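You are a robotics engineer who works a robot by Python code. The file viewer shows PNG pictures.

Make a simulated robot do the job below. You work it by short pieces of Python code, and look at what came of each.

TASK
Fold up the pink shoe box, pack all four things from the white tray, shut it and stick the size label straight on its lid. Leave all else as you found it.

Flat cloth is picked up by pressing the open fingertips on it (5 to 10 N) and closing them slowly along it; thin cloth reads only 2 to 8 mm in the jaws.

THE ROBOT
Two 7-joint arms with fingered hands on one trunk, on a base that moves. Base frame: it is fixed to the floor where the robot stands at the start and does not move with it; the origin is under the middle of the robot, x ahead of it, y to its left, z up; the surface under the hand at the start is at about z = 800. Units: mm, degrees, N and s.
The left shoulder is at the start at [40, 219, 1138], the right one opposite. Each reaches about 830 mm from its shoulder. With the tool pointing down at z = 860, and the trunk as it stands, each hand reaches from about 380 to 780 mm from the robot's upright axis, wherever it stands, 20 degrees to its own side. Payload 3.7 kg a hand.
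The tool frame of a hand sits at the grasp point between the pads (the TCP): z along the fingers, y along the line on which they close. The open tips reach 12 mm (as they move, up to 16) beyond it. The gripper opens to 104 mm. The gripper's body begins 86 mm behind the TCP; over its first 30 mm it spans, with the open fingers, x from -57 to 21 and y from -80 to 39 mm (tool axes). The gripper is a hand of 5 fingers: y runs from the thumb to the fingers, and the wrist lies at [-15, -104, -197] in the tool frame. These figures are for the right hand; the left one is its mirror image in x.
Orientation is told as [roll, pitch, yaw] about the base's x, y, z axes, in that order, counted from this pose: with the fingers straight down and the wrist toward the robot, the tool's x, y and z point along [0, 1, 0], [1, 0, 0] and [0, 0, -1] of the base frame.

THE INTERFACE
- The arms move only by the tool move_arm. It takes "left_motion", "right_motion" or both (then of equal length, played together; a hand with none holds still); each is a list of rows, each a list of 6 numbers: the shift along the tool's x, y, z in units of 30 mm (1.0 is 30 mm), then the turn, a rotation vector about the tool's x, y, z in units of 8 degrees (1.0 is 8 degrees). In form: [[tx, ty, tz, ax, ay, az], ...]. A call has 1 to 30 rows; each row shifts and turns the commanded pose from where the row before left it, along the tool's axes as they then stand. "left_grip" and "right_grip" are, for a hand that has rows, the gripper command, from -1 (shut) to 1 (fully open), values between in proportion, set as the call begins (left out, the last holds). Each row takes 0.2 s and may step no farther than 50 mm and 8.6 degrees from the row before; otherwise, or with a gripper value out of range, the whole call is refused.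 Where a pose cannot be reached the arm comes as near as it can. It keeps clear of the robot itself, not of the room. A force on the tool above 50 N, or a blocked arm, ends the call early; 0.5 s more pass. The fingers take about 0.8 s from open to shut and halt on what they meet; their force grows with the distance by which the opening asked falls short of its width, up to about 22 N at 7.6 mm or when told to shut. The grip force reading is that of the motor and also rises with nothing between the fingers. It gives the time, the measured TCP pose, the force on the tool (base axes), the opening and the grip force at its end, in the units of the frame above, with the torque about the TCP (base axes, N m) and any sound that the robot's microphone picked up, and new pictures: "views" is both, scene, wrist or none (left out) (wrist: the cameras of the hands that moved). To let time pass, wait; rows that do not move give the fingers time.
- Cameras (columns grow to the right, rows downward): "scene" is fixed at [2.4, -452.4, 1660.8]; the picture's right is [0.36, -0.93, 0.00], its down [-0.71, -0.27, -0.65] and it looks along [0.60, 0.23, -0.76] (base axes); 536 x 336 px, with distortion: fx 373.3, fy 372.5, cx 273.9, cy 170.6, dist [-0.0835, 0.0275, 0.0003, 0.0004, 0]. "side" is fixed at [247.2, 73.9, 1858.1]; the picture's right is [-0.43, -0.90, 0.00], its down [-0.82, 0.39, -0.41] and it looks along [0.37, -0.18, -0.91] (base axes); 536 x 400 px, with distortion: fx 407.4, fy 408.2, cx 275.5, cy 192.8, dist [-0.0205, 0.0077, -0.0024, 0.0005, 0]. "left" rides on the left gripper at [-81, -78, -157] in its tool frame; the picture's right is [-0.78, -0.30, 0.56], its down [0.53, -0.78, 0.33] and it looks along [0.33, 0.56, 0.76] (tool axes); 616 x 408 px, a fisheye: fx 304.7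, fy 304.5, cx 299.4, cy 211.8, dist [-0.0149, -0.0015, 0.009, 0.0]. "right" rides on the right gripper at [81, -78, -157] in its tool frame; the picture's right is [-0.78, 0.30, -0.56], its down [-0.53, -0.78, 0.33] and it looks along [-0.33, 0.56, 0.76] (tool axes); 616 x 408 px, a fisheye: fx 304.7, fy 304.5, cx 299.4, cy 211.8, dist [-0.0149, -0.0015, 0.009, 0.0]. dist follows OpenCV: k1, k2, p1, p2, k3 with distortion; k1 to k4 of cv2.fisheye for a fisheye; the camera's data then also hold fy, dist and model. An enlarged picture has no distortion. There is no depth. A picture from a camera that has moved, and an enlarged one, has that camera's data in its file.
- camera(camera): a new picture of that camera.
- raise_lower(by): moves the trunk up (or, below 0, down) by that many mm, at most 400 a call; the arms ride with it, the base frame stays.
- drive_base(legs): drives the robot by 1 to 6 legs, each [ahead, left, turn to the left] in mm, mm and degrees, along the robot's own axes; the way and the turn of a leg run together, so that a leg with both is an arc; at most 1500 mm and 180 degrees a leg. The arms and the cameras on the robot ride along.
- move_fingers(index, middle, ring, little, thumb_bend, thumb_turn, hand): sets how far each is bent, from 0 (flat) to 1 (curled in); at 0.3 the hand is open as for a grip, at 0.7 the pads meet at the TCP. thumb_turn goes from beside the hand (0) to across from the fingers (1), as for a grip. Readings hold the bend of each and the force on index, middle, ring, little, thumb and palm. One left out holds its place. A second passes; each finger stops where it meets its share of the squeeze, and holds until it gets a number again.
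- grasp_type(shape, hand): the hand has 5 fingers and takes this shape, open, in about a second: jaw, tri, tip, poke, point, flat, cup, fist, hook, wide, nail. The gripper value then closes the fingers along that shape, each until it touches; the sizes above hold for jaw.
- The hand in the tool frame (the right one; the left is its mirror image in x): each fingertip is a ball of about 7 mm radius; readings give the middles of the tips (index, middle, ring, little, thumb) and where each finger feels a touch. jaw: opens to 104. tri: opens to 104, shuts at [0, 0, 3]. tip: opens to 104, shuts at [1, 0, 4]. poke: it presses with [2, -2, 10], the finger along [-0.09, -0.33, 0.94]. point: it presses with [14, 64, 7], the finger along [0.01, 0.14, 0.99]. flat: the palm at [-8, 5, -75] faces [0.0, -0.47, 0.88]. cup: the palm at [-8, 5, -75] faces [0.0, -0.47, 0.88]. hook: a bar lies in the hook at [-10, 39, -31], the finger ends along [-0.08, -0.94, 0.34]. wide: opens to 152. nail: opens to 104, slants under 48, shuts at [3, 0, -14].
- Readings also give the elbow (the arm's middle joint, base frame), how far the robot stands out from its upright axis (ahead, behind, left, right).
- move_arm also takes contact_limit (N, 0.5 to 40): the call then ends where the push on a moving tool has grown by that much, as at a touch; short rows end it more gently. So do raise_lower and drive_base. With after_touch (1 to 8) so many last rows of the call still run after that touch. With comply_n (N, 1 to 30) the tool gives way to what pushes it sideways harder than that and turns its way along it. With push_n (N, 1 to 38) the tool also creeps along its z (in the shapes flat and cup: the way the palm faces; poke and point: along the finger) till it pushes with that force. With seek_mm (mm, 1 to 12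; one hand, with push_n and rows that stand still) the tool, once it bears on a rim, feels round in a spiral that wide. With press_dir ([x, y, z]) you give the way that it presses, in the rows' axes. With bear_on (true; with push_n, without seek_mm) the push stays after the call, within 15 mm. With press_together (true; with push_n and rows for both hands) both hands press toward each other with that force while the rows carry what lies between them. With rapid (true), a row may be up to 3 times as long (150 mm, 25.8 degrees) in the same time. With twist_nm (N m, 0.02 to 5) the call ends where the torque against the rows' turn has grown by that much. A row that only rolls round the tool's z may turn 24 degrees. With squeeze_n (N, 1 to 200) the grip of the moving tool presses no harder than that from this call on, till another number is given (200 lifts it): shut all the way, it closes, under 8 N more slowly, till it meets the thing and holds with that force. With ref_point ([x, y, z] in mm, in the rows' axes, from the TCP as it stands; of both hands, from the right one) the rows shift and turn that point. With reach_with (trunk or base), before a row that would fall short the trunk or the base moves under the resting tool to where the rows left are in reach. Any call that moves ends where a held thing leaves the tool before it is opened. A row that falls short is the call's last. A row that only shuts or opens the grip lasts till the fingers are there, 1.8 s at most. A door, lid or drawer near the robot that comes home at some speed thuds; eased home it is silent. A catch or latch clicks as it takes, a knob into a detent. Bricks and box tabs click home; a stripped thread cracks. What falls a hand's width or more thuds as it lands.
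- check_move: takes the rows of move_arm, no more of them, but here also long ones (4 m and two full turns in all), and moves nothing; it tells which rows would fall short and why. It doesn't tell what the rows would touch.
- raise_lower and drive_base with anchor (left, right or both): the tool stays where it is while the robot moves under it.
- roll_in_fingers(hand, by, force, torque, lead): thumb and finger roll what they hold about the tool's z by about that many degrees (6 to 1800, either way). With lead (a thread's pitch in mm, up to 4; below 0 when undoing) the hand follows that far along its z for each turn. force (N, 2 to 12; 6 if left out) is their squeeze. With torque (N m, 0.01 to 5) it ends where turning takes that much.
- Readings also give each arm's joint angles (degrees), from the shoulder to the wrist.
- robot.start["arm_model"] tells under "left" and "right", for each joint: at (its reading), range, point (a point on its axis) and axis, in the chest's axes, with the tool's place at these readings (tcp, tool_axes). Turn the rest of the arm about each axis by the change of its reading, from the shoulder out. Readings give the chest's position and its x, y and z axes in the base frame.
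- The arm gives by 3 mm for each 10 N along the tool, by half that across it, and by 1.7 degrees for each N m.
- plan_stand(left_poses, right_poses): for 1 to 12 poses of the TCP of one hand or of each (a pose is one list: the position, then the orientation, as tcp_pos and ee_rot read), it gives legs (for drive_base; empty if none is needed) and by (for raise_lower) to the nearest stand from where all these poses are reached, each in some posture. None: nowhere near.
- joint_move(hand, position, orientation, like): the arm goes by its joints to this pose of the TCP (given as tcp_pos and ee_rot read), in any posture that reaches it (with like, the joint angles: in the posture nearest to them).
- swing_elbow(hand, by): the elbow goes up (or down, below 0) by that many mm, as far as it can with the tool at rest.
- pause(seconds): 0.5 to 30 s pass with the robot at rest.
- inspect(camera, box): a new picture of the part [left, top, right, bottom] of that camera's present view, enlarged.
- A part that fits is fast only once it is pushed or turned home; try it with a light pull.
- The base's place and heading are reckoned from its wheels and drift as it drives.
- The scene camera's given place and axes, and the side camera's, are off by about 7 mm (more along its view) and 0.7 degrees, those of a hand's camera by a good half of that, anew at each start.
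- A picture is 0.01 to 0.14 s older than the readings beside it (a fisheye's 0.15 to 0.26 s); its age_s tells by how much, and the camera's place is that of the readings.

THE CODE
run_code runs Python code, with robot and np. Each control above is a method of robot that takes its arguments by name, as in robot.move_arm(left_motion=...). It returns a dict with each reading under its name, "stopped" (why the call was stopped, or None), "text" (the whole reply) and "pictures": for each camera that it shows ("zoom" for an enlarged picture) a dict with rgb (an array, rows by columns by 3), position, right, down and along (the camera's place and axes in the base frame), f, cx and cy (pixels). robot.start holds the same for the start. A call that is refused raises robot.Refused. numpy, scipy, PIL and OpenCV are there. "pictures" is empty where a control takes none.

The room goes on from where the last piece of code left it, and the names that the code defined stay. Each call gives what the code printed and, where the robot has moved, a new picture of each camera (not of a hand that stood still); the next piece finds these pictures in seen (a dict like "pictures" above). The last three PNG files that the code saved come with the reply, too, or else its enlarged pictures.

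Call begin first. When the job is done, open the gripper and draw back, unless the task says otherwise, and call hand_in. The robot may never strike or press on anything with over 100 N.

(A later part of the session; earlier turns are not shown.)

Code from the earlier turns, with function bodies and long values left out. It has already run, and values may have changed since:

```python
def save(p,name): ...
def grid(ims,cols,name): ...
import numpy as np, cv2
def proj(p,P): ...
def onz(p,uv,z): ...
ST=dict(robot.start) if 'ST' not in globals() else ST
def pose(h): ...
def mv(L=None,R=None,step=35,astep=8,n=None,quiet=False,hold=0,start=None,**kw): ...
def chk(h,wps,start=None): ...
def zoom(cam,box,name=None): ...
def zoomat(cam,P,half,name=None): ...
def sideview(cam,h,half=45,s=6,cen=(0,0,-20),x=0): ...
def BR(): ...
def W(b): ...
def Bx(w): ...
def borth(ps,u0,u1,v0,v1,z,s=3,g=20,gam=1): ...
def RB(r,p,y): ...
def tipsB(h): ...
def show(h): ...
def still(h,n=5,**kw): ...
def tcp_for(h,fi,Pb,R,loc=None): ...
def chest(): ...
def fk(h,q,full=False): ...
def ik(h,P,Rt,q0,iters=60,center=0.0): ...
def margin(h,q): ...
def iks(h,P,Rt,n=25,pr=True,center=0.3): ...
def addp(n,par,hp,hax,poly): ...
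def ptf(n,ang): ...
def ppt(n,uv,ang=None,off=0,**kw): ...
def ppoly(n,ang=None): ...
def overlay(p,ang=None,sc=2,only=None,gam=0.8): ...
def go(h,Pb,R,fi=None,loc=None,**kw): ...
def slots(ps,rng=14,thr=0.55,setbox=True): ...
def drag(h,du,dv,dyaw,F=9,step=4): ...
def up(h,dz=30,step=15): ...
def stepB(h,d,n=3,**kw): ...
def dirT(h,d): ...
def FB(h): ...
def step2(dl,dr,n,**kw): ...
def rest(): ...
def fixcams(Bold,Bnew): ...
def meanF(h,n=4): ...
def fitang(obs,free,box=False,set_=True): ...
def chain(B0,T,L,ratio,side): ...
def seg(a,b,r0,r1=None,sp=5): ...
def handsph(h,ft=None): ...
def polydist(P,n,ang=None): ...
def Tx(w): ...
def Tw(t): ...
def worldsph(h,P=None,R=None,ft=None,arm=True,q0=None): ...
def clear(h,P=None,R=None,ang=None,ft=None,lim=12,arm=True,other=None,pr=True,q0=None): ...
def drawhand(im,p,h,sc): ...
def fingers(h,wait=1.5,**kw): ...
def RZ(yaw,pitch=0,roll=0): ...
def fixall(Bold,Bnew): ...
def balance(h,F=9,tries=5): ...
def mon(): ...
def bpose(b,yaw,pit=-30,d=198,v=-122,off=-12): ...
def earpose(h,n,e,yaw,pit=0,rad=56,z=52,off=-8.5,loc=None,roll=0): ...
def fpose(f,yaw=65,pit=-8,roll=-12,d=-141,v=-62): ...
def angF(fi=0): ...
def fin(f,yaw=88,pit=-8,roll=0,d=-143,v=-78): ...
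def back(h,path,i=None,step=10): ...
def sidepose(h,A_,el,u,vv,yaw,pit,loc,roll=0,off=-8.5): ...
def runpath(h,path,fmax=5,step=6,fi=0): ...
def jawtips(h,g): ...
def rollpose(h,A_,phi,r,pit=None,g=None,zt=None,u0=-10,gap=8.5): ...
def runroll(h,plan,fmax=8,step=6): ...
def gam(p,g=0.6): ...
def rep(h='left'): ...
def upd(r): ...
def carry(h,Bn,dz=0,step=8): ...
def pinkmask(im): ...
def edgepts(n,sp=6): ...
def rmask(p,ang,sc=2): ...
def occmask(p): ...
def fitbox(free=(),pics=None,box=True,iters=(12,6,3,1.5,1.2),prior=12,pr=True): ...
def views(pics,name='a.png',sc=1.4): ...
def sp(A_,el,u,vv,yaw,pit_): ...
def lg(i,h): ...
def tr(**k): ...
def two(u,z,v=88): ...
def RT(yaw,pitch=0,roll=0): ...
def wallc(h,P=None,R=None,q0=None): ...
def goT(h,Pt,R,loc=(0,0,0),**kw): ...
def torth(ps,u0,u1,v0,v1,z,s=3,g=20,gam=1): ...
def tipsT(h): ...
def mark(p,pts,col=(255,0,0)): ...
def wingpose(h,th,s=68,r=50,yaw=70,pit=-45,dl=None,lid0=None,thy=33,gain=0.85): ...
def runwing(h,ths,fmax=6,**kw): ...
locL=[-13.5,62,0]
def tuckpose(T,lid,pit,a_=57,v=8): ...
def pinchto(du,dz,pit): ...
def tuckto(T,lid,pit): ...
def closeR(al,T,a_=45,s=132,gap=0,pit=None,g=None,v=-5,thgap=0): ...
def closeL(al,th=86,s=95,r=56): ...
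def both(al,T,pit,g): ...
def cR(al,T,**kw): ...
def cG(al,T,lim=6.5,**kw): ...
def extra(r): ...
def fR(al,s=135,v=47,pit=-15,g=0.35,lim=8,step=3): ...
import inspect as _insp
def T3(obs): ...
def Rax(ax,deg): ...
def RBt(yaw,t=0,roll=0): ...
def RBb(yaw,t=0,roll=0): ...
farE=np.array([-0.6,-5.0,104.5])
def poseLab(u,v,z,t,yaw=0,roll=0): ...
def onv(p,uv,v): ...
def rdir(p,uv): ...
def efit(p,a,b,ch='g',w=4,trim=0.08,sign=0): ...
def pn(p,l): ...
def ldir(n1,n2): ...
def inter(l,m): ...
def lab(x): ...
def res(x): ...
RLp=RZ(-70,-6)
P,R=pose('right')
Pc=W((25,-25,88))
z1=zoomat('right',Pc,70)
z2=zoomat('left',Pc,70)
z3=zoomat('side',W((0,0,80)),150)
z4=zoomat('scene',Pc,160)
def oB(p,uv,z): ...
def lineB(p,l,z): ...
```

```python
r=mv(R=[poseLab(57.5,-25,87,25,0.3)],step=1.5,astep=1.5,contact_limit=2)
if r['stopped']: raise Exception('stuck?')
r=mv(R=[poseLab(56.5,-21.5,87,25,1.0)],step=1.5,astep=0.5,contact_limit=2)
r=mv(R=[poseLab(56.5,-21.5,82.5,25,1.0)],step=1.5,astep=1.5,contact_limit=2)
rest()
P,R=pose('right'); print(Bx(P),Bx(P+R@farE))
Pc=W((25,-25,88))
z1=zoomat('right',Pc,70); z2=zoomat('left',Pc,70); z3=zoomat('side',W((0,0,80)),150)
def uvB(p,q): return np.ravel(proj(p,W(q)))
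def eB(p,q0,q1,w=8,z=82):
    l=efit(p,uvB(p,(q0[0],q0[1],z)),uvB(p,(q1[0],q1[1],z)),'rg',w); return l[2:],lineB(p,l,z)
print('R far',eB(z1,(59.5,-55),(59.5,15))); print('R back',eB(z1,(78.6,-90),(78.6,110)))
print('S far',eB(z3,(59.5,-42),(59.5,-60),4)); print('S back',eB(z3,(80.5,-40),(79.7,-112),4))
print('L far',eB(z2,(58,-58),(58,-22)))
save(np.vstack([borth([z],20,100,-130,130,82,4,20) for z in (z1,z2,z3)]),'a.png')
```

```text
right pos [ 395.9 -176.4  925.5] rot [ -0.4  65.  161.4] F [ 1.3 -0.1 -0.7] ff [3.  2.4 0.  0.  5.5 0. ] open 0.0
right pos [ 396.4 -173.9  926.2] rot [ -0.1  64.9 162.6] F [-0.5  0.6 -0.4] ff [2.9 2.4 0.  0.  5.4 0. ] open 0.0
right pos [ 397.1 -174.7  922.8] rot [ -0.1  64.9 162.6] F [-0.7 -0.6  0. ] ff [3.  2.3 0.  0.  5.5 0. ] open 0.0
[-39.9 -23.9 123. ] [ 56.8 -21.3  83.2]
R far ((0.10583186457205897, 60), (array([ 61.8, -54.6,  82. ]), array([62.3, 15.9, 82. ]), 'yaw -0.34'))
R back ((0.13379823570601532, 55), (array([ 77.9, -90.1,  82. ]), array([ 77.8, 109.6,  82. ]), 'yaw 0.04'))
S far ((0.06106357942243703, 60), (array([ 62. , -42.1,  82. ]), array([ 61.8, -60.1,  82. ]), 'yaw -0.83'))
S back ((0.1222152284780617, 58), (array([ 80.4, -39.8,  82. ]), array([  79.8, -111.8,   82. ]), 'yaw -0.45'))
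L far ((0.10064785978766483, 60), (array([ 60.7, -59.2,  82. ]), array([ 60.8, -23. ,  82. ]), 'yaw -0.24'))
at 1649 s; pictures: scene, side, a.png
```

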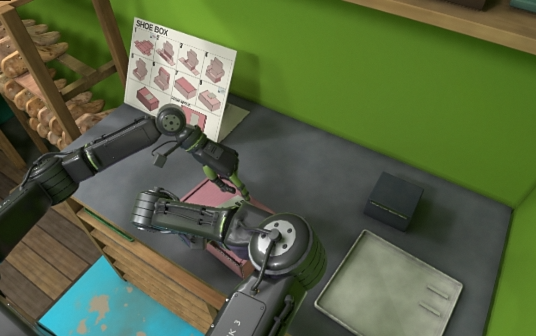

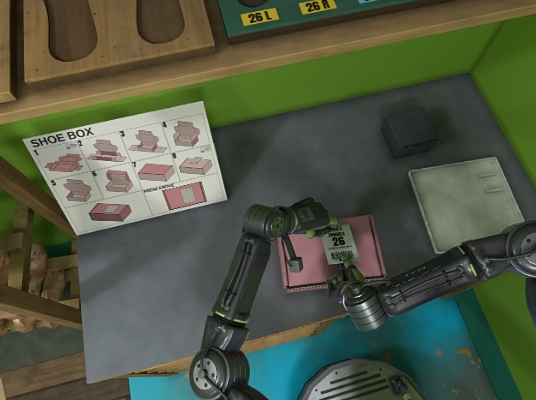

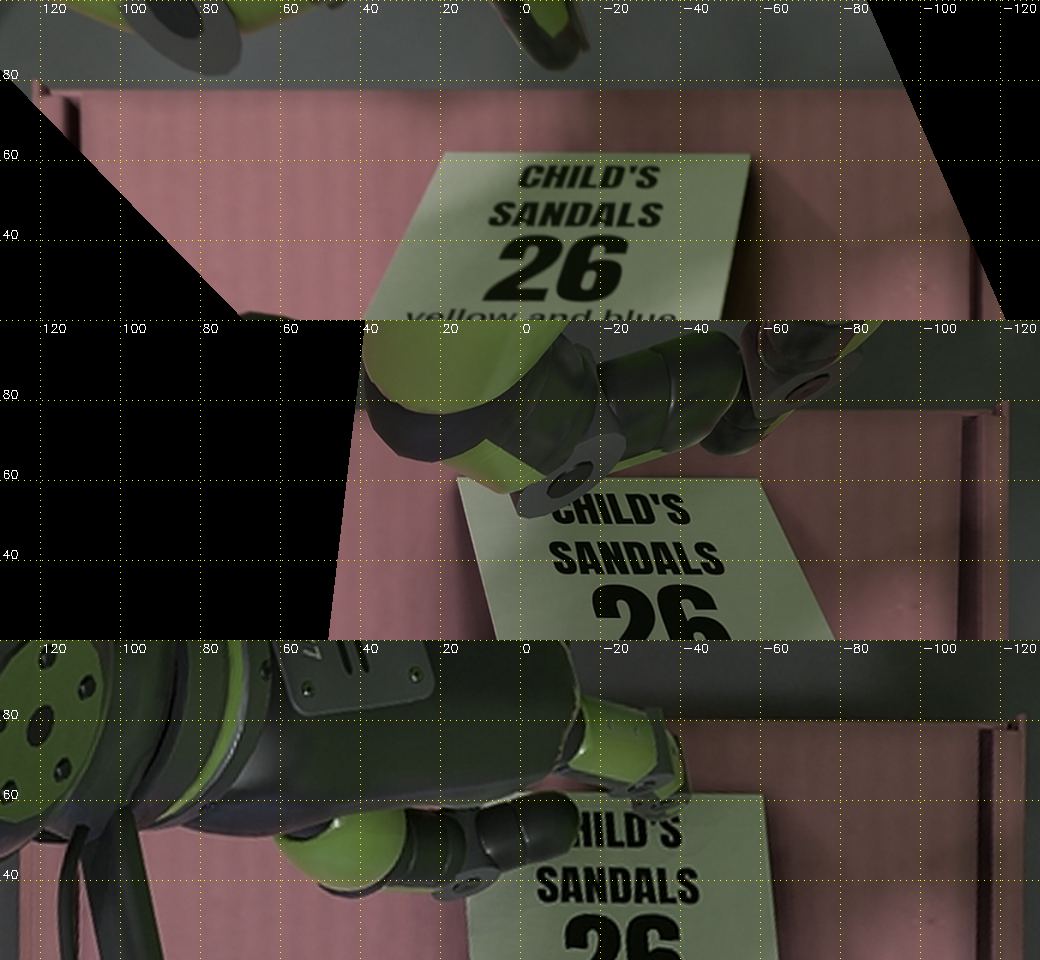

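```python
r=mv(R=[poseLab(52.5,-21.5,84.5,25,1.3)],step=1.5,astep=0.5,contact_limit=2)
r=mv(R=[poseLab(52.5,-21.5,81,25,1.3)],step=1.2,astep=0.5,contact_limit=2)
go('left',(48.5,-22,100),RLp,loc=locL,step=5,contact_limit=3)
rest()
P,R=pose('right'); print(Bx(P),Bx(P+R@farE),np.round(tipsB('left')[0],1))
z1=zoomat('right',Pc,70); z2=zoomat('left',Pc,70); z3=zoomat('side',W((0,0,80)),150)
print('R far',eB(z1,(57.5,-55),(57.5,-25))); print('R back',eB(z1,(78.2,-90),(78.2,110)))
print('S far',eB(z3,(57.5,-42),(57.5,-60),4)); print('S back',eB(z3,(80.5,-40),(79.7,-112),4))
grid([gam(z['rgb'],0.7) for z in (z1,z2)],2,'a.png')
```

```text
right pos [ 394.1 -174.3  924.3] rot [ -0.2  64.9 162.6] F [-0.1 -0.4  1. ] ff [2.8 2.8 0.  0.  5.5 0.1] open 0.0
right pos [ 390.8 -172.3  922.2] rot [  0.2  65.3 163.1] F [-0.7  0.1 -2. ] ff [2.8 2.7 0.  0.  5.5 0.1] open 0.0
   off [-1.9  1.3  1.6]
[-46.5 -23.6 122.2] [ 50.5 -20.8  83.1] [ 46.6 -23.5 101.2]
R far ((0.111670833598249, 60), (array([ 55.1, -55.4,  82. ]), array([ 55. , -25.6,  82. ]), 'yaw 0.12'))
R back ((1.470154010970406, 48), (array([ 78., -90.,  82.]), array([ 74.9, 108.3,  82. ]), 'yaw 0.90'))
S far ((0.06740014832293162, 60), (array([ 56. , -41.7,  82. ]), array([ 55.9, -59.7,  82. ]), 'yaw -0.45'))
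S back ((0.1298249893108212, 54), (array([ 80.2, -39.8,  82. ]), array([  79.9, -111.8,   82. ]), 'yaw -0.24'))
at 1653 s; pictures: scene, right, left, side, a.png
```

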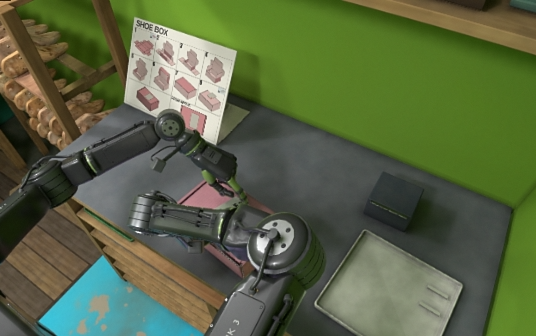

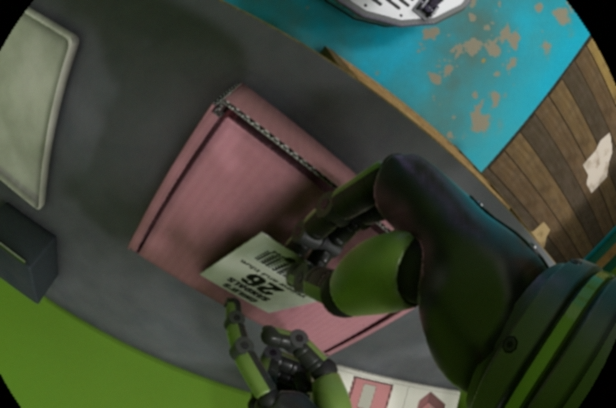

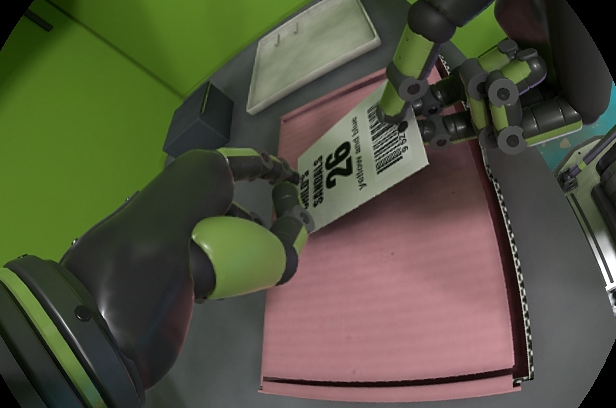

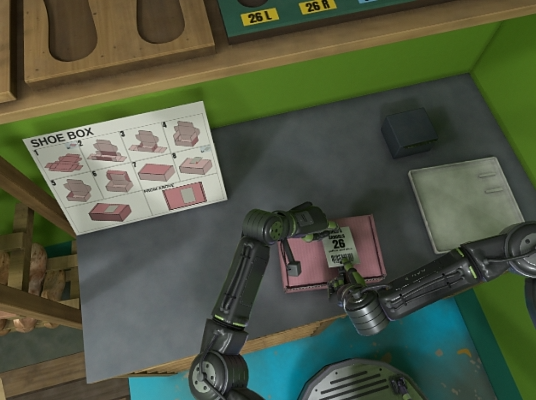

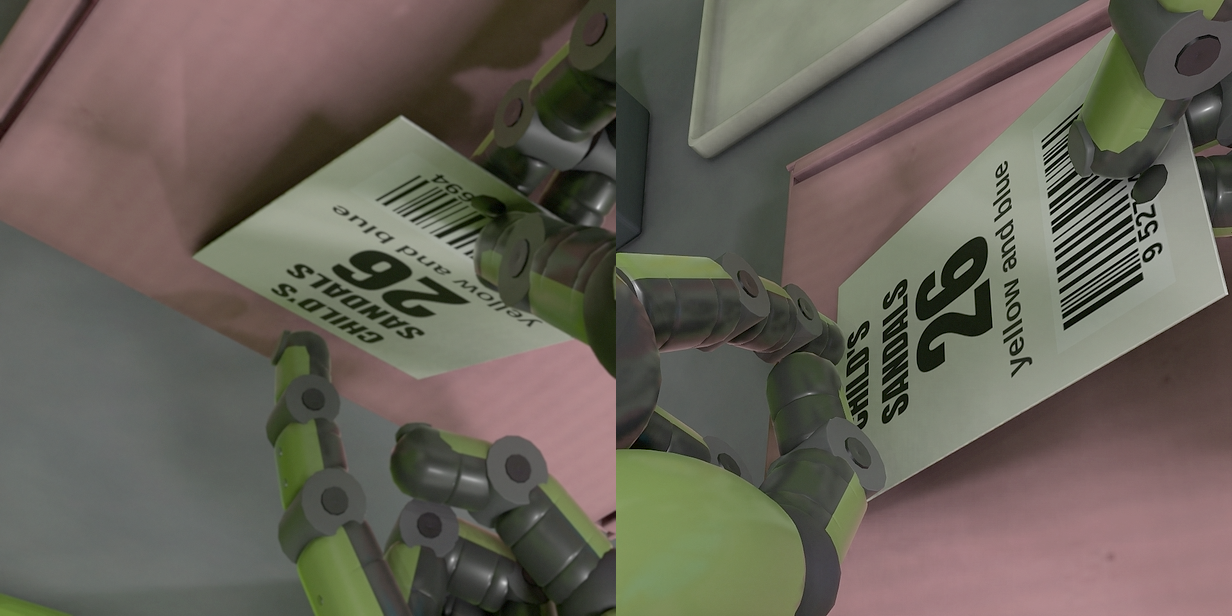

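```python
r=stepB('left',(0,0,-12),12,contact_limit=1.5); print(r['stopped'],np.round(tipsB('left')[0],1),ST['left_finger forces'],ST['left_force'])
r=still('left',8,push_n=3,press_dir=list(dirT('left',np.array([0,0,-1.]))),bear_on=True)
print(r['stopped'],np.round(tipsB('left')[0],1),ST['left_finger forces'],ST['left_force'],ST['right_finger forces'],r.get('heard'))
rest()
z1=zoomat('right',Pc,70); z2=zoomat('left',Pc,70); z3=zoomat('side',W((0,0,80)),150)
print('R far',eB(z1,(55,-55),(55,-35)));print('S far',eB(z3,(56,-42),(56,-60),4))
grid([gam(z['rgb'],0.7) for z in (z1,z2)],2,'a.png')
```

```text
None [ 47.  -24.5  90.7] [0.8, 0.1, 0.1, 0.1, 0.1, 0.0] [0.4, -0.4, 1.0]
None [ 48.9 -23.5  90.1] [2.4, 0.0, 0.0, 0.0, 0.0, 0.1] [0.6, 0.2, 2.6] [2.7, 3.4, 0.0, 0.0, 5.8, 0.0] None
R far ((0.11499385398800878, 60), (array([ 52.5, -55.5,  82. ]), array([ 52.3, -35.6,  82. ]), 'yaw 0.51'))
S far ((0.06901605112972004, 60), (array([ 54.6, -41.7,  82. ]), array([ 54.6, -59.7,  82. ]), 'yaw 0.14'))
at 1658 s; pictures: scene, left, side, a.png
```

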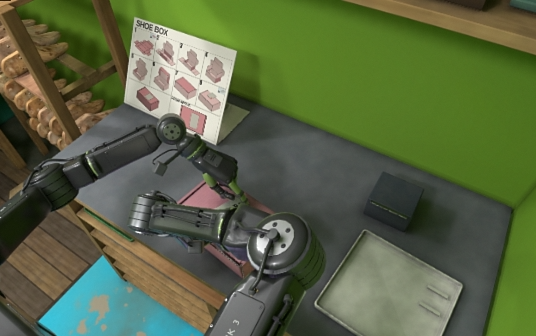

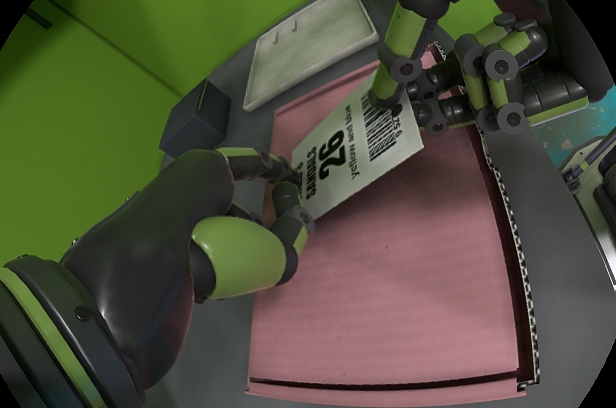

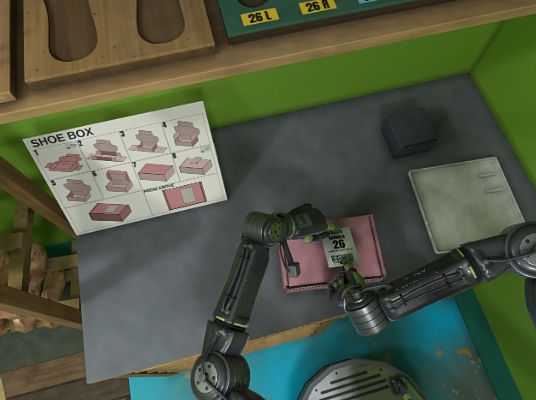

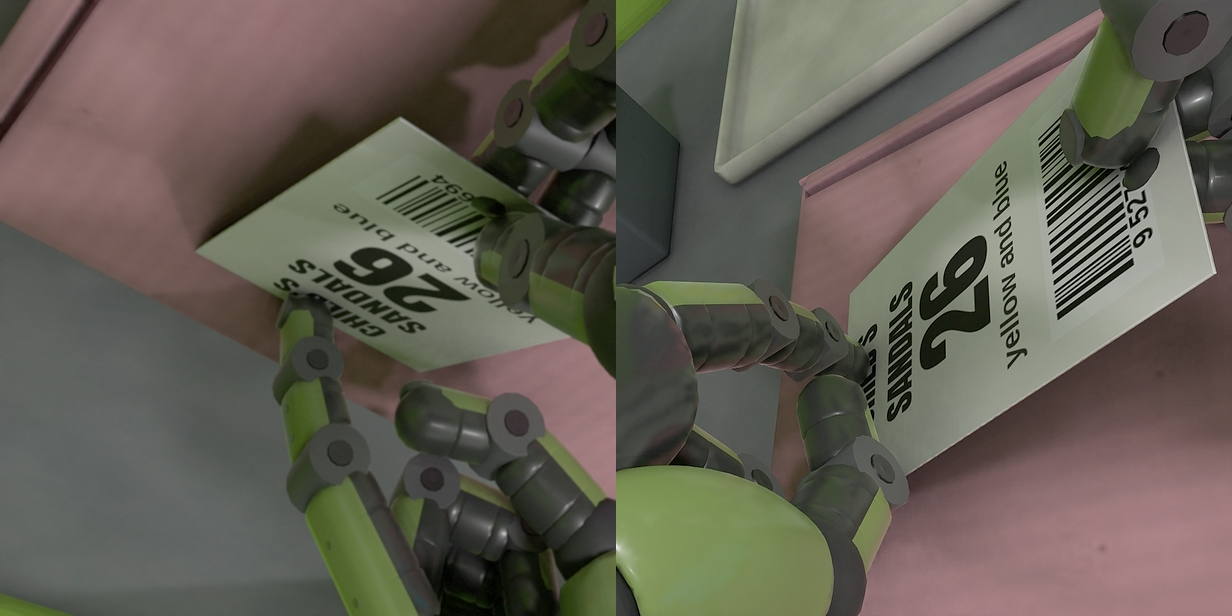

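```python
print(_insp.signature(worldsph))
print(ST['right_bend'])
r=robot.move_fingers(thumb_bend=0.5,hand='right'); upd(r); rest()
print(r['stopped'],ST['right_bend'],ST['right_finger forces'],ST['left_finger forces'],np.round(tipsB('right'),1),r.get('heard'))
P,R=pose('right')
locT=np.mean(np.array(ST['right_fingertips'])[:2],0); print(locT)
try:
    sL=worldsph('left',*pose('left'))
    print(type(sL),sL[0] if isinstance(sL,list) else sL)
except Exception as e: print('E',e)
z1=zoomat('right',Pc,70); z2=zoomat('left',W((-10,-22,95)),90)
print('R far',eB(z1,(52.5,-55),(52.5,-35)))
grid([gam(z['rgb'],0.7) for z in (z1,z2)],2,'a.png')
```

```text
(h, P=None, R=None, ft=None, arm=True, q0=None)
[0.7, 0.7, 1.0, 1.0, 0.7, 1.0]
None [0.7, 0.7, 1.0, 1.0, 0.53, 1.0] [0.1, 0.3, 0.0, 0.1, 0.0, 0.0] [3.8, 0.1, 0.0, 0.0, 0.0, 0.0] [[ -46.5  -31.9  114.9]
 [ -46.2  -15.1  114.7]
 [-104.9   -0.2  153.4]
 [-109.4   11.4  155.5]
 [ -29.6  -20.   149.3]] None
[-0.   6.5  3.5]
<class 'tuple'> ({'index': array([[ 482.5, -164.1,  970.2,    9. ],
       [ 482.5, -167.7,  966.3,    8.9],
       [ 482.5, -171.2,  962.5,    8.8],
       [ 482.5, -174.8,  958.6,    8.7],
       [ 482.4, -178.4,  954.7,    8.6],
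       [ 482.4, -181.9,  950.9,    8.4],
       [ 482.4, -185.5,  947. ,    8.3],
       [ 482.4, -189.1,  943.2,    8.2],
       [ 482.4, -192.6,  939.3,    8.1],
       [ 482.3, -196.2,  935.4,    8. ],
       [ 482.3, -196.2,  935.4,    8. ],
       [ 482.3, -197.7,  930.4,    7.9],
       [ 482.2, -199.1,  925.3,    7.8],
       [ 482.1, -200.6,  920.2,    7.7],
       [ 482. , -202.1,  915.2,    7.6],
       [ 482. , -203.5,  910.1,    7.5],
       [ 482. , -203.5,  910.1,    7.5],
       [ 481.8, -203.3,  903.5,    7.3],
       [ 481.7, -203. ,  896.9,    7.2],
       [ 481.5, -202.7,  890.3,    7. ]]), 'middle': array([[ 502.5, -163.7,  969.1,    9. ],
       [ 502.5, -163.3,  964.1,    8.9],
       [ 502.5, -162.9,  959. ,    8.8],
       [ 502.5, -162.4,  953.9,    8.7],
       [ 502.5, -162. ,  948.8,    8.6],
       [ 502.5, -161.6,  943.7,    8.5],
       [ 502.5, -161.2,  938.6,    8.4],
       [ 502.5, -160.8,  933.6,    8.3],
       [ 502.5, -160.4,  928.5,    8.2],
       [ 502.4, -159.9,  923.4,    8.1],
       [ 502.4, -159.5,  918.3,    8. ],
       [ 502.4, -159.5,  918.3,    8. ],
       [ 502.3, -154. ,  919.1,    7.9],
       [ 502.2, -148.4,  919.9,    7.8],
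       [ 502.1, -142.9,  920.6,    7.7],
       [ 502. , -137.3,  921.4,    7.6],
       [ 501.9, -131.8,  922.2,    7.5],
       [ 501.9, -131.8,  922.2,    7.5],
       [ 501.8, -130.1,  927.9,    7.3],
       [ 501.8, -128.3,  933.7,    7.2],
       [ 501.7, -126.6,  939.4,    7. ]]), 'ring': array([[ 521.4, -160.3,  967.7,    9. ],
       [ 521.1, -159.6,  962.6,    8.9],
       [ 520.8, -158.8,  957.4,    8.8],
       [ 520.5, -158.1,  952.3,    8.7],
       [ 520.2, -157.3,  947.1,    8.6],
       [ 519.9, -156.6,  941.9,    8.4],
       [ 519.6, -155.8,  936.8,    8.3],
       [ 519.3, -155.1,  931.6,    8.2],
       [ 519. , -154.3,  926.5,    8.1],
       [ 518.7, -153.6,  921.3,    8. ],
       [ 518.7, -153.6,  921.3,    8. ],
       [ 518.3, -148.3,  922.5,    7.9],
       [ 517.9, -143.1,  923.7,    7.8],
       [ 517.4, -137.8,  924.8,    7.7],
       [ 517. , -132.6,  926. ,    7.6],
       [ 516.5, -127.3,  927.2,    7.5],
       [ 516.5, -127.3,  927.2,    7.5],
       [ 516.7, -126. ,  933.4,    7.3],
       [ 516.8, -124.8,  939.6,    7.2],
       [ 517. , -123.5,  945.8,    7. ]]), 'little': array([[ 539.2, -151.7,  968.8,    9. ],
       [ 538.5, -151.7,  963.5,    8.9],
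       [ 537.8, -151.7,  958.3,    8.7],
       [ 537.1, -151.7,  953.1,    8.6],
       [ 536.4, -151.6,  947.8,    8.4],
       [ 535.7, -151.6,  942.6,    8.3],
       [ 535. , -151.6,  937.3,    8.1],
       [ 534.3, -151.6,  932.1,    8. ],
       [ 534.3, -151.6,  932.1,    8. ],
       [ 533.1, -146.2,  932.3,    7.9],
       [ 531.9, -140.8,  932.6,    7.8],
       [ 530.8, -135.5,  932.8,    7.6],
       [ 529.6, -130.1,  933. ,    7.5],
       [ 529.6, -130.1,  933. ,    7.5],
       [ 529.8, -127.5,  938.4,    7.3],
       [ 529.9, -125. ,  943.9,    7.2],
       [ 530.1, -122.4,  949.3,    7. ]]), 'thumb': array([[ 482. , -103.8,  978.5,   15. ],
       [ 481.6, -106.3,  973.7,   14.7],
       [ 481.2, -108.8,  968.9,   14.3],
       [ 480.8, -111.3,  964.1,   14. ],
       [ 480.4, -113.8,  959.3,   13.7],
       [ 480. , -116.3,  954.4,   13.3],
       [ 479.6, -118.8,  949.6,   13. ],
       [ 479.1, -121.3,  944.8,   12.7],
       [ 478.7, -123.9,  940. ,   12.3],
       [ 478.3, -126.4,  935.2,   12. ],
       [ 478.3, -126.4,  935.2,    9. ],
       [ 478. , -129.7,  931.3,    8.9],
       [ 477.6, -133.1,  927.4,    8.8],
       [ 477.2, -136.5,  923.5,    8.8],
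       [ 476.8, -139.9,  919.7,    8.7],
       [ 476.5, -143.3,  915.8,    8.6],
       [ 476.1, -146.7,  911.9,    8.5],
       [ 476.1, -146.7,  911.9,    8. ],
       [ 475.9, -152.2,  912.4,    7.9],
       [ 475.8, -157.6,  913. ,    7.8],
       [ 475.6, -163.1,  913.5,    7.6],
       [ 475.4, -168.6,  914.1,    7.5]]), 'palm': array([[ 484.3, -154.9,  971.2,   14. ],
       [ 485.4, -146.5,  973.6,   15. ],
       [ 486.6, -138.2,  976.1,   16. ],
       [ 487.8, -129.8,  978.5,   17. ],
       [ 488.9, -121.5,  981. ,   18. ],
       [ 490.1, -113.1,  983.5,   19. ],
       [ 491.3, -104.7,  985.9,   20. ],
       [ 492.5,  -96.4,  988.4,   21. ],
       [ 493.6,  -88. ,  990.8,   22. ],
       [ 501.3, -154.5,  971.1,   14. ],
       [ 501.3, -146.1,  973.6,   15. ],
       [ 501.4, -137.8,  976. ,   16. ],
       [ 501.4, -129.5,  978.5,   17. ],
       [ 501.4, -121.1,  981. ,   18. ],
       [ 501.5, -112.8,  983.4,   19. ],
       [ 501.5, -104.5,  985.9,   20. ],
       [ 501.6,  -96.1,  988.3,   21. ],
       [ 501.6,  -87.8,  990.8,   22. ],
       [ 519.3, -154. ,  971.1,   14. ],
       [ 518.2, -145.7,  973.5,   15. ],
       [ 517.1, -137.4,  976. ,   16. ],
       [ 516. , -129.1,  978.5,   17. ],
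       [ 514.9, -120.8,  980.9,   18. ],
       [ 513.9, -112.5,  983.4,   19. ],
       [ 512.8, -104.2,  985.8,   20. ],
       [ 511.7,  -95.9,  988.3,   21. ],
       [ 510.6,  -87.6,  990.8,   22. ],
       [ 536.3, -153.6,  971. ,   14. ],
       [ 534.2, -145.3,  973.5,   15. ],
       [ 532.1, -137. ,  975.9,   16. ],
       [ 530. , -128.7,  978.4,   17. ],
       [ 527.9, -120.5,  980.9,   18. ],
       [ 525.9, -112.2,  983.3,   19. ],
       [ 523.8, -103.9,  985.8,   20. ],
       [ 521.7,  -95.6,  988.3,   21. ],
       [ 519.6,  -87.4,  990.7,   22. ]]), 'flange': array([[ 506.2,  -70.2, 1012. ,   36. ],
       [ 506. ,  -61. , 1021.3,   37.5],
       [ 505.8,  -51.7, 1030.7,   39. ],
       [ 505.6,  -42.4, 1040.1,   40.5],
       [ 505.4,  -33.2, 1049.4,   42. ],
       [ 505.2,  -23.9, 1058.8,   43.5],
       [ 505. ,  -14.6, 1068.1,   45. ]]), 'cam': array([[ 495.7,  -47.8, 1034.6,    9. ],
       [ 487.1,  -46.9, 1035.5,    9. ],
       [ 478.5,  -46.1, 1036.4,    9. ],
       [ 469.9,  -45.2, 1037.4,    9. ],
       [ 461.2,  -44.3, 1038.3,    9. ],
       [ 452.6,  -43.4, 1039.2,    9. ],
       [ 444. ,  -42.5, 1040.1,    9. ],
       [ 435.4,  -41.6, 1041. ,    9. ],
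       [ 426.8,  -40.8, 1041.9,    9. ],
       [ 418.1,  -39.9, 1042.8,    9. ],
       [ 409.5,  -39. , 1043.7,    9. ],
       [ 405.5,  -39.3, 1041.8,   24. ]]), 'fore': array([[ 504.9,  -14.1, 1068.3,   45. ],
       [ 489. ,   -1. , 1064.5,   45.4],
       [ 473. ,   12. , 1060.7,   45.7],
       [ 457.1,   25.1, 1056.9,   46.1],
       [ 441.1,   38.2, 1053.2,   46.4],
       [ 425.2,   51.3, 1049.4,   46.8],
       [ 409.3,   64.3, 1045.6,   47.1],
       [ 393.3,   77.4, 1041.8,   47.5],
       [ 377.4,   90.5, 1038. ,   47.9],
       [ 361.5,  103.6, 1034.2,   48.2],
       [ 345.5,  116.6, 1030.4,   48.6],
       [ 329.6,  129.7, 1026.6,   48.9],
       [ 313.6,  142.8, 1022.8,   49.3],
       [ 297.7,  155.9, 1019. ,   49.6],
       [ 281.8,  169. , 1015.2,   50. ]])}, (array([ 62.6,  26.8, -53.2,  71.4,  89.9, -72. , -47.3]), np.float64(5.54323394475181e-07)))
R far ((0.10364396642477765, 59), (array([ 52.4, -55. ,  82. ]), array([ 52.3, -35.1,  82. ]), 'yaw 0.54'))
at 1660 s; pictures: scene, right, side, a.png
```

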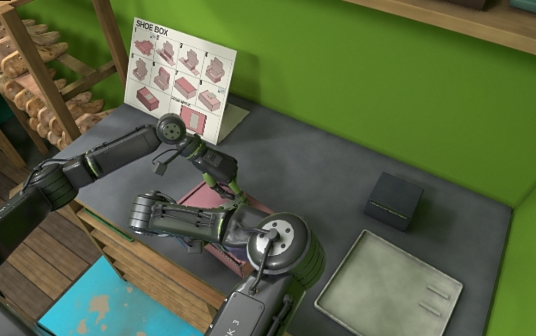

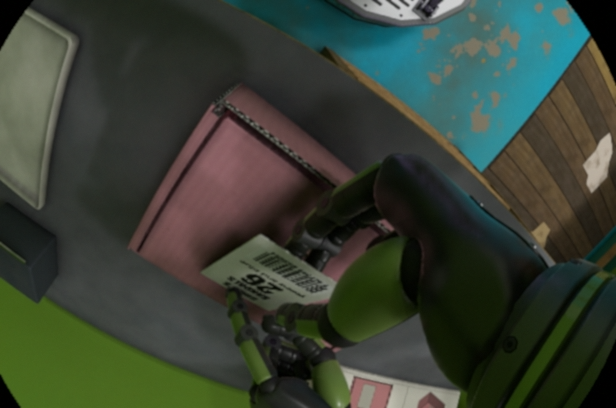

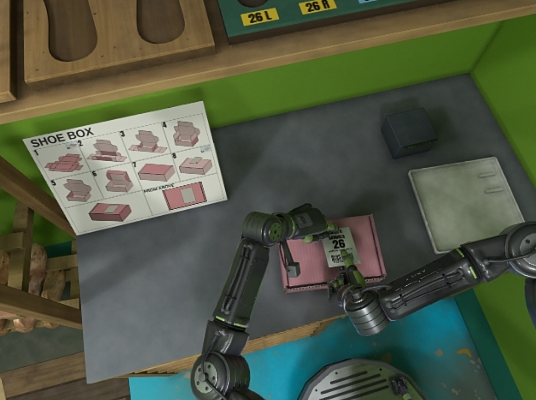

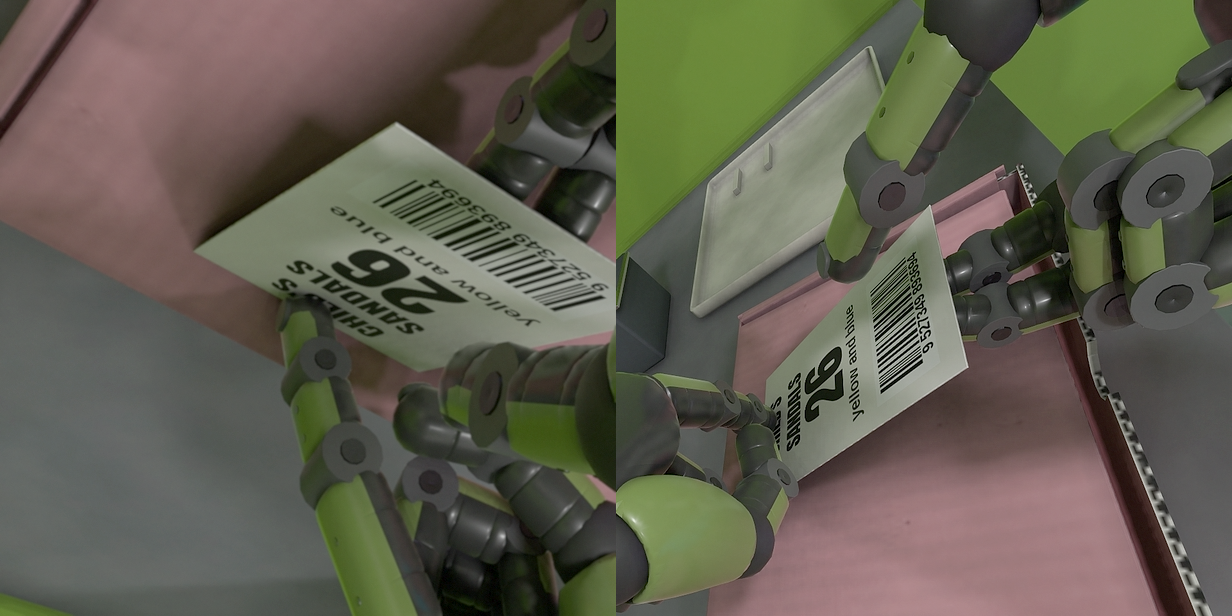

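```python
def gapLR(P,R):
    a=worldsph('left',*pose('left'))[0]; b=worldsph('right',P,R)[0]
    best=(1e9,)
    for ka,A in a.items():
        for kb,B in b.items():
            d=(np.linalg.norm(A[:,None,:3]-B[None,:,:3],axis=2)-A[:,None,3]-B[None,:,3]).min()
            if d<best[0]: best=(round(d),ka,kb)
    low=min(((Bx(s[:3])[2]-s[3],k,round(Bx(s[:3])[0])) for k,B in b.items() for s in B if Bx(s[:3])[0]>-95))
    return best,low
def pT(u,z,t): 
    Rr=RBb(1.3,t); return W((u,-23.5,z))-Rr@locT,Rr
plan=[(-47,110,30),(-48.5,104,36),(-49.5,98,42),(-50,95,45)]
for p in plan: print(p,gapLR(*pT(*p)))
print(chk('right',[pT(*p) for p in plan]+[pT(-75,95,45)])['text'][:60])
```

```text
(-47, 110, 30) ((56, 'thumb', 'thumb'), (np.float64(94.63773965484631), 'middle', -91))
(-48.5, 104, 36) ((52, 'thumb', 'thumb'), (np.float64(91.05443637825499), 'middle', -66))
(-49.5, 98, 42) ((48, 'thumb', 'thumb'), (np.float64(86.84593002678548), 'middle', -67))
(-50, 95, 45) ((46, 'thumb', 'thumb'), (np.float64(84.75793632572925), 'middle', -68))
every row is in reach
right fingertips at the last pose, as now bent (base frame): [[362.0, -172.0, 893.0], [368.0, -155.0, 894.0], [333.0, -128.0, 950.0], [333.0, -116.0, 954.0], [392.0, -169.0, 921.0]]
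every row is in reach
right fingertips at the last pose, as
at 1660 s; pictures: scene, side
```

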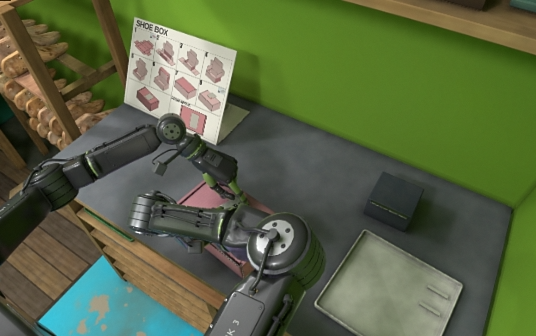

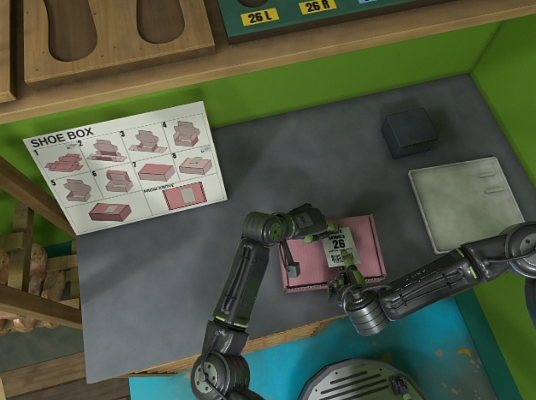

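```python
r=mv(R=[pT(*p) for p in plan],step=1.5,astep=1.2,contact_limit=3)
rest()
print(r['stopped'],np.round(tipsB('right')[:2],1),ST['right_finger forces'],np.round(tipsB('left')[0],1),ST['left_finger forces'],r.get('heard'))
Pc=W((0,-22,88))
z1=zoomat('right',Pc,85); z2=zoomat('left',Pc,90); z3=zoomat('side',W((0,0,80)),150)
print('R far',eB(z1,(53.5,-55),(53.5,-35)));print('S far',eB(z3,(55,-42),(55,-60),4))
grid([gam(z['rgb'],0.7) for z in (z1,z2,z3)],2,'a.png')
```

```text
right pos [ 391.4 -172.3  901.3] rot [ -0.1  45.2 163. ] F [1.  0.6 0. ] ff [0.1 0.1 0.  0.  0.1 0. ] open 25.4
   off [ 1.9 -0.6 -0.8]
None [[-48.  -32.   94.2]
 [-47.7 -15.3  93.8]] [0.2, 0.1, 0.0, 0.1, 0.1, 0.1] [ 47.5 -23.6  87. ] [2.7, 0.0, 0.1, 0.0, 0.0, 0.0] None
R far ((0.09151513326516546, 60), (array([ 52.6, -55.2,  82. ]), array([ 52.5, -35.3,  82. ]), 'yaw 0.32'))
S far ((0.052378467000647674, 60), (array([ 54.3, -41.8,  82. ]), array([ 54.4, -59.8,  82. ]), 'yaw 0.06'))
at 1664 s; pictures: scene, right, side, a.png
```

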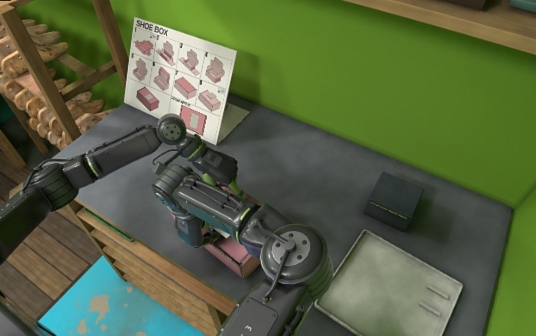

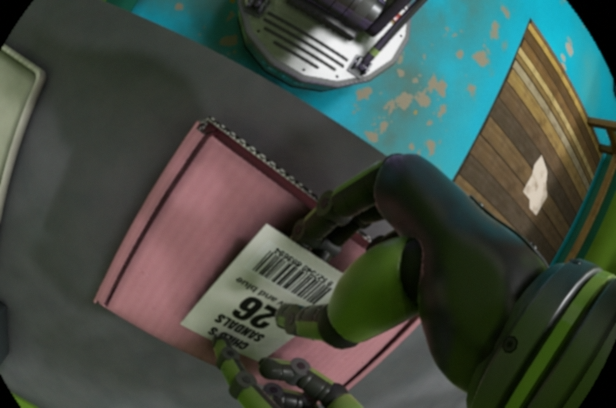

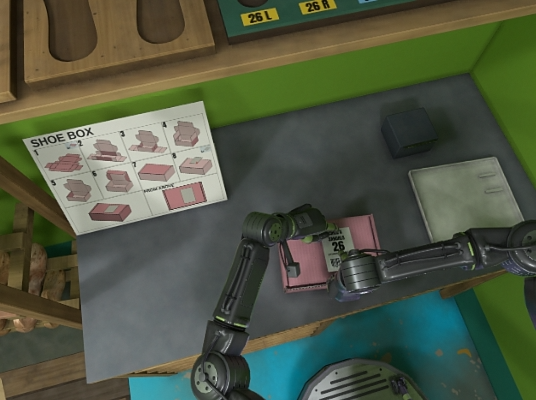

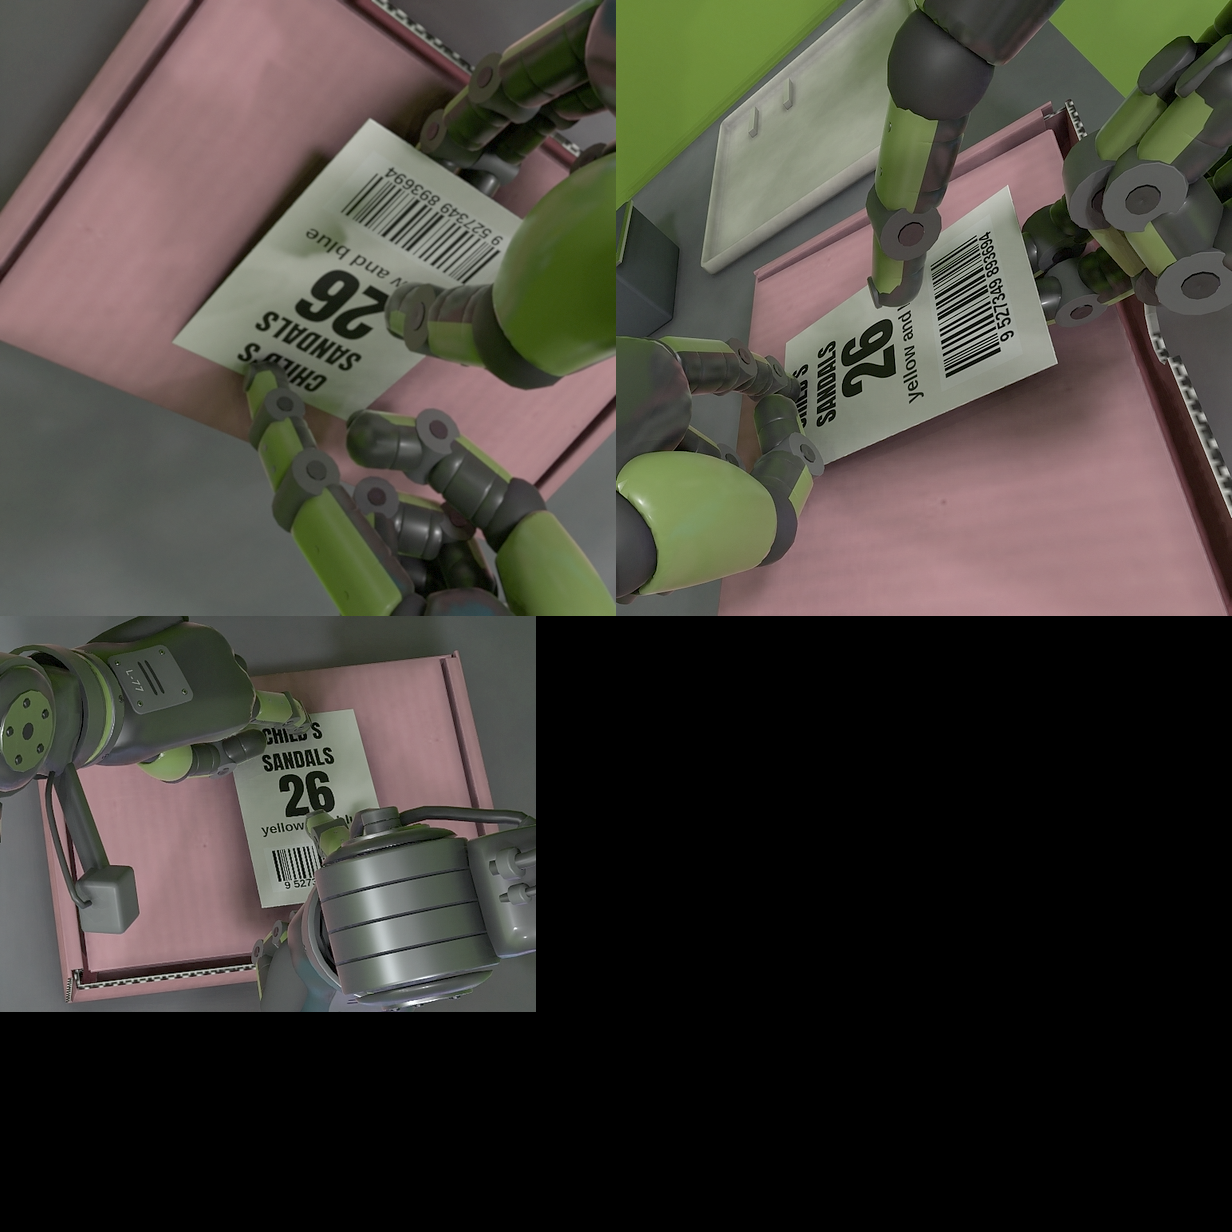

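```python
r=mv(R=[pT(-74,96,45)],step=1.0,contact_limit=3)
rest()
print(r['stopped'],np.round(tipsB('right')[:2],1),ST['right_finger forces'],np.round(tipsB('left')[0],1),ST['left_finger forces'],r.get('heard'))
z1=zoomat('right',Pc,85); z2=zoomat('left',Pc,90); z3=zoomat('side',W((0,0,80)),150)
print('R far',eB(z1,(53.5,-55),(53.5,-35)));print('S far',eB(z3,(55,-42),(55,-60),4))
grid([gam(z['rgb'],0.7) for z in (z1,z2,z3)],2,'a.png')
```

```text
right pos [ 368.5 -165.   903.2] rot [  0.   45.2 163.1] F [ 0.3  0.2 -0.5] ff [0.  0.1 0.  0.  0.  0.1] open 28.0
None [[-72.1 -32.2  96.3]
 [-71.9 -15.5  95.9]] [0.0, 0.1, 0.1, 0.0, 0.1, 0.0] [ 47.  -24.4  84.9] [2.9, 0.0, 0.0, 0.1, 0.0, 0.0] None
R far ((0.1213148836543035, 60), (array([ 52. , -55.4,  82. ]), array([ 51.8, -35.4,  82. ]), 'yaw 0.45'))
S far ((0.08815664893810865, 60), (array([ 54.3, -41.8,  82. ]), array([ 54.3, -59.8,  82. ]), 'yaw 0.10'))
at 1671 s; pictures: scene, right, left, side, a.png
```

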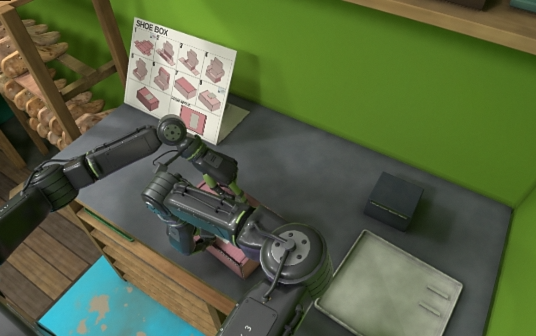

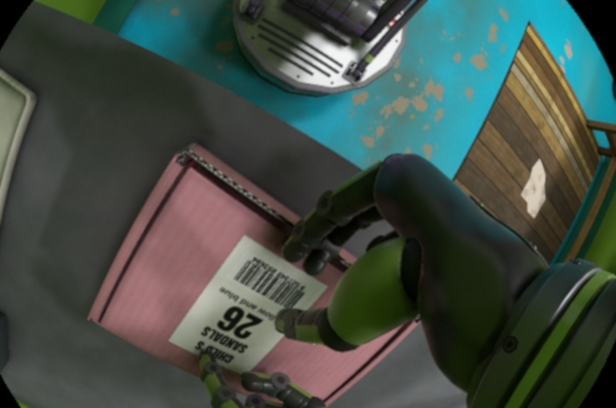

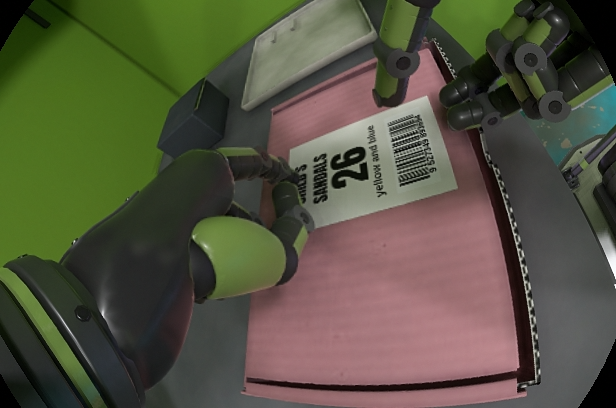

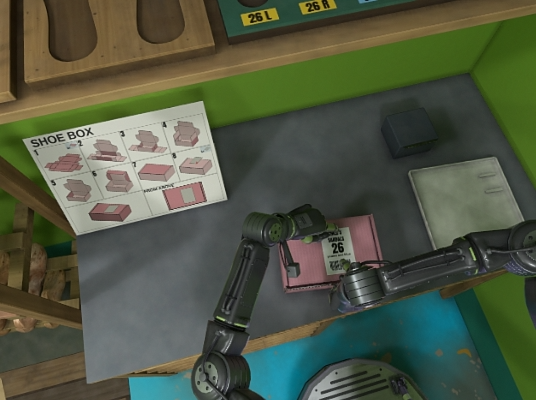

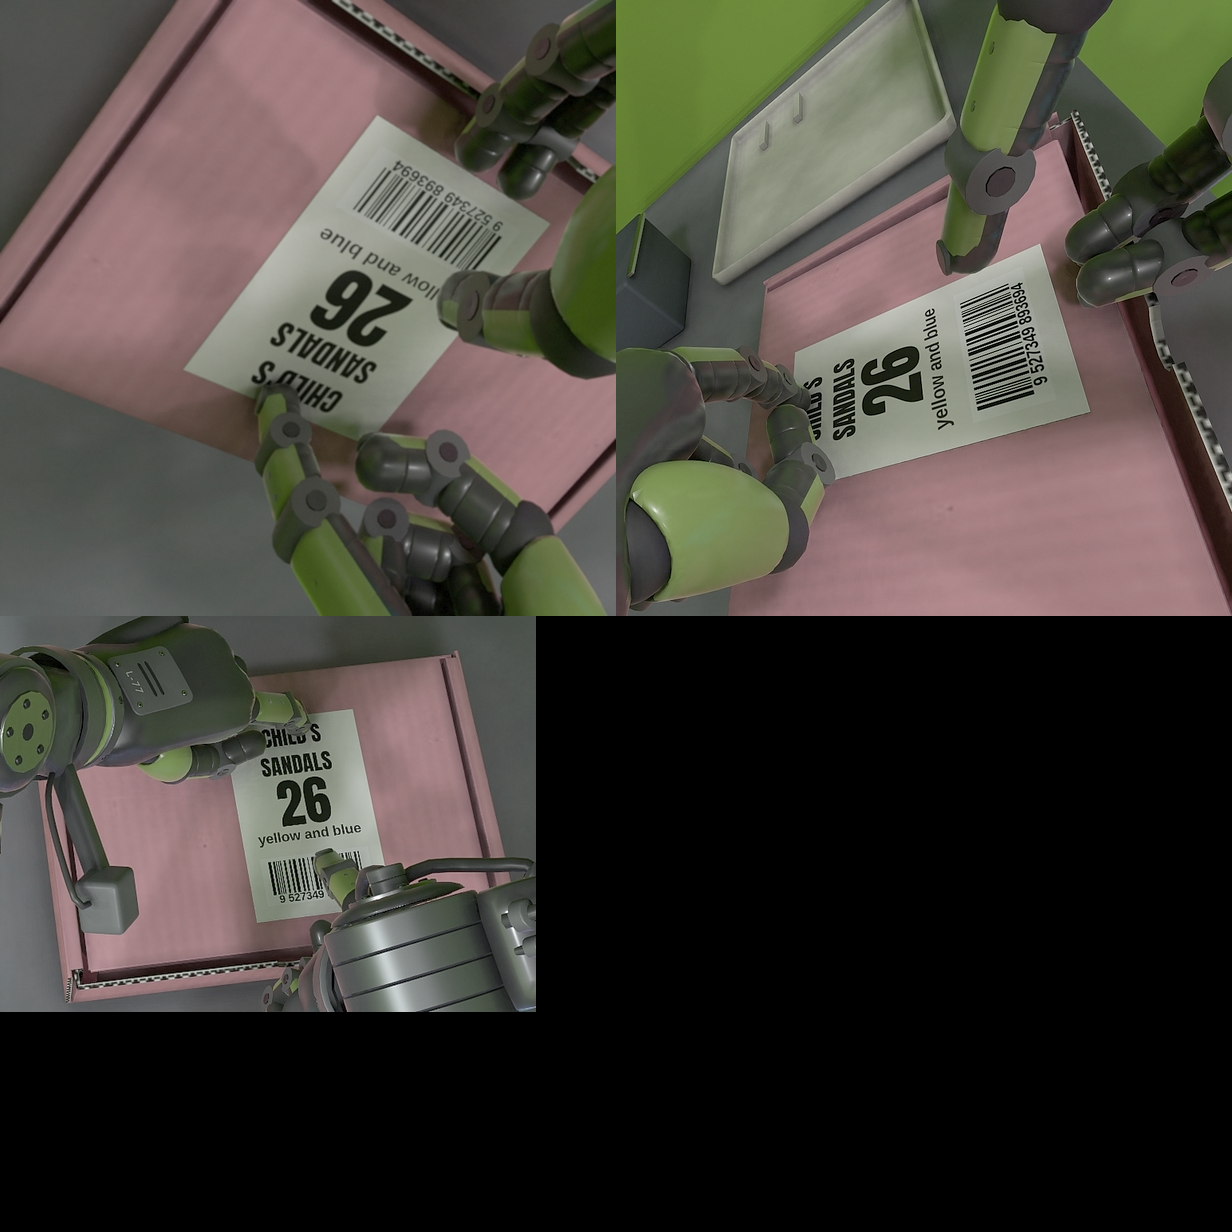

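```python
r=mv(R=[pT(-95,125,42)],step=8,contact_limit=4)
Rr=RBb(0,35)
r=mv(R=[(W((-110,-170,190)),Rr)],step=25)
r=still('left',10,push_n=8,press_dir=list(dirT('left',np.array([0,0,-1.]))))
print(np.round(tipsB('left')[0],1),ST['left_finger forces'],ST['left_force'],r.get('heard'))
stepB('left',(0,0,25),6)
go('left',(20,130,170),RLp,loc=locL)
rest()
z3=zoomat('side',W((0,0,80)),150); z4=zoomat('scene',W((0,0,80)),150); z2=zoomat('left',W((0,-20,80)),110)
save(borth([z3],-100,110,-145,145,80,4,20),'b.png')
grid([gam(z['rgb'],0.8) for z in (z2,z4)],2,'a.png')
```

```text
right pos [ 345.3 -156.   931.8] rot [  0.2  47.7 162.7] F [ 0.8  0.2 -0.9] ff [0. 0. 0. 0. 0. 0.] open 28.0
right pos [ 285.1 -293.6  987.8] rot [ -0.5  55.  161.3] F [ 0.4 -0.2  0.3] ff [0.  0.  0.  0.  0.  0.1] open 28.0
   off [ 0.7 -2.4 -2.2]
[ 47.8 -24.9  84.4] [8.1, 0.1, 0.0, 0.0, 0.0, 0.0] [0.7, 2.3, 8.0] None
at 1681 s; pictures: scene, right, left, side, b.png, a.png
```

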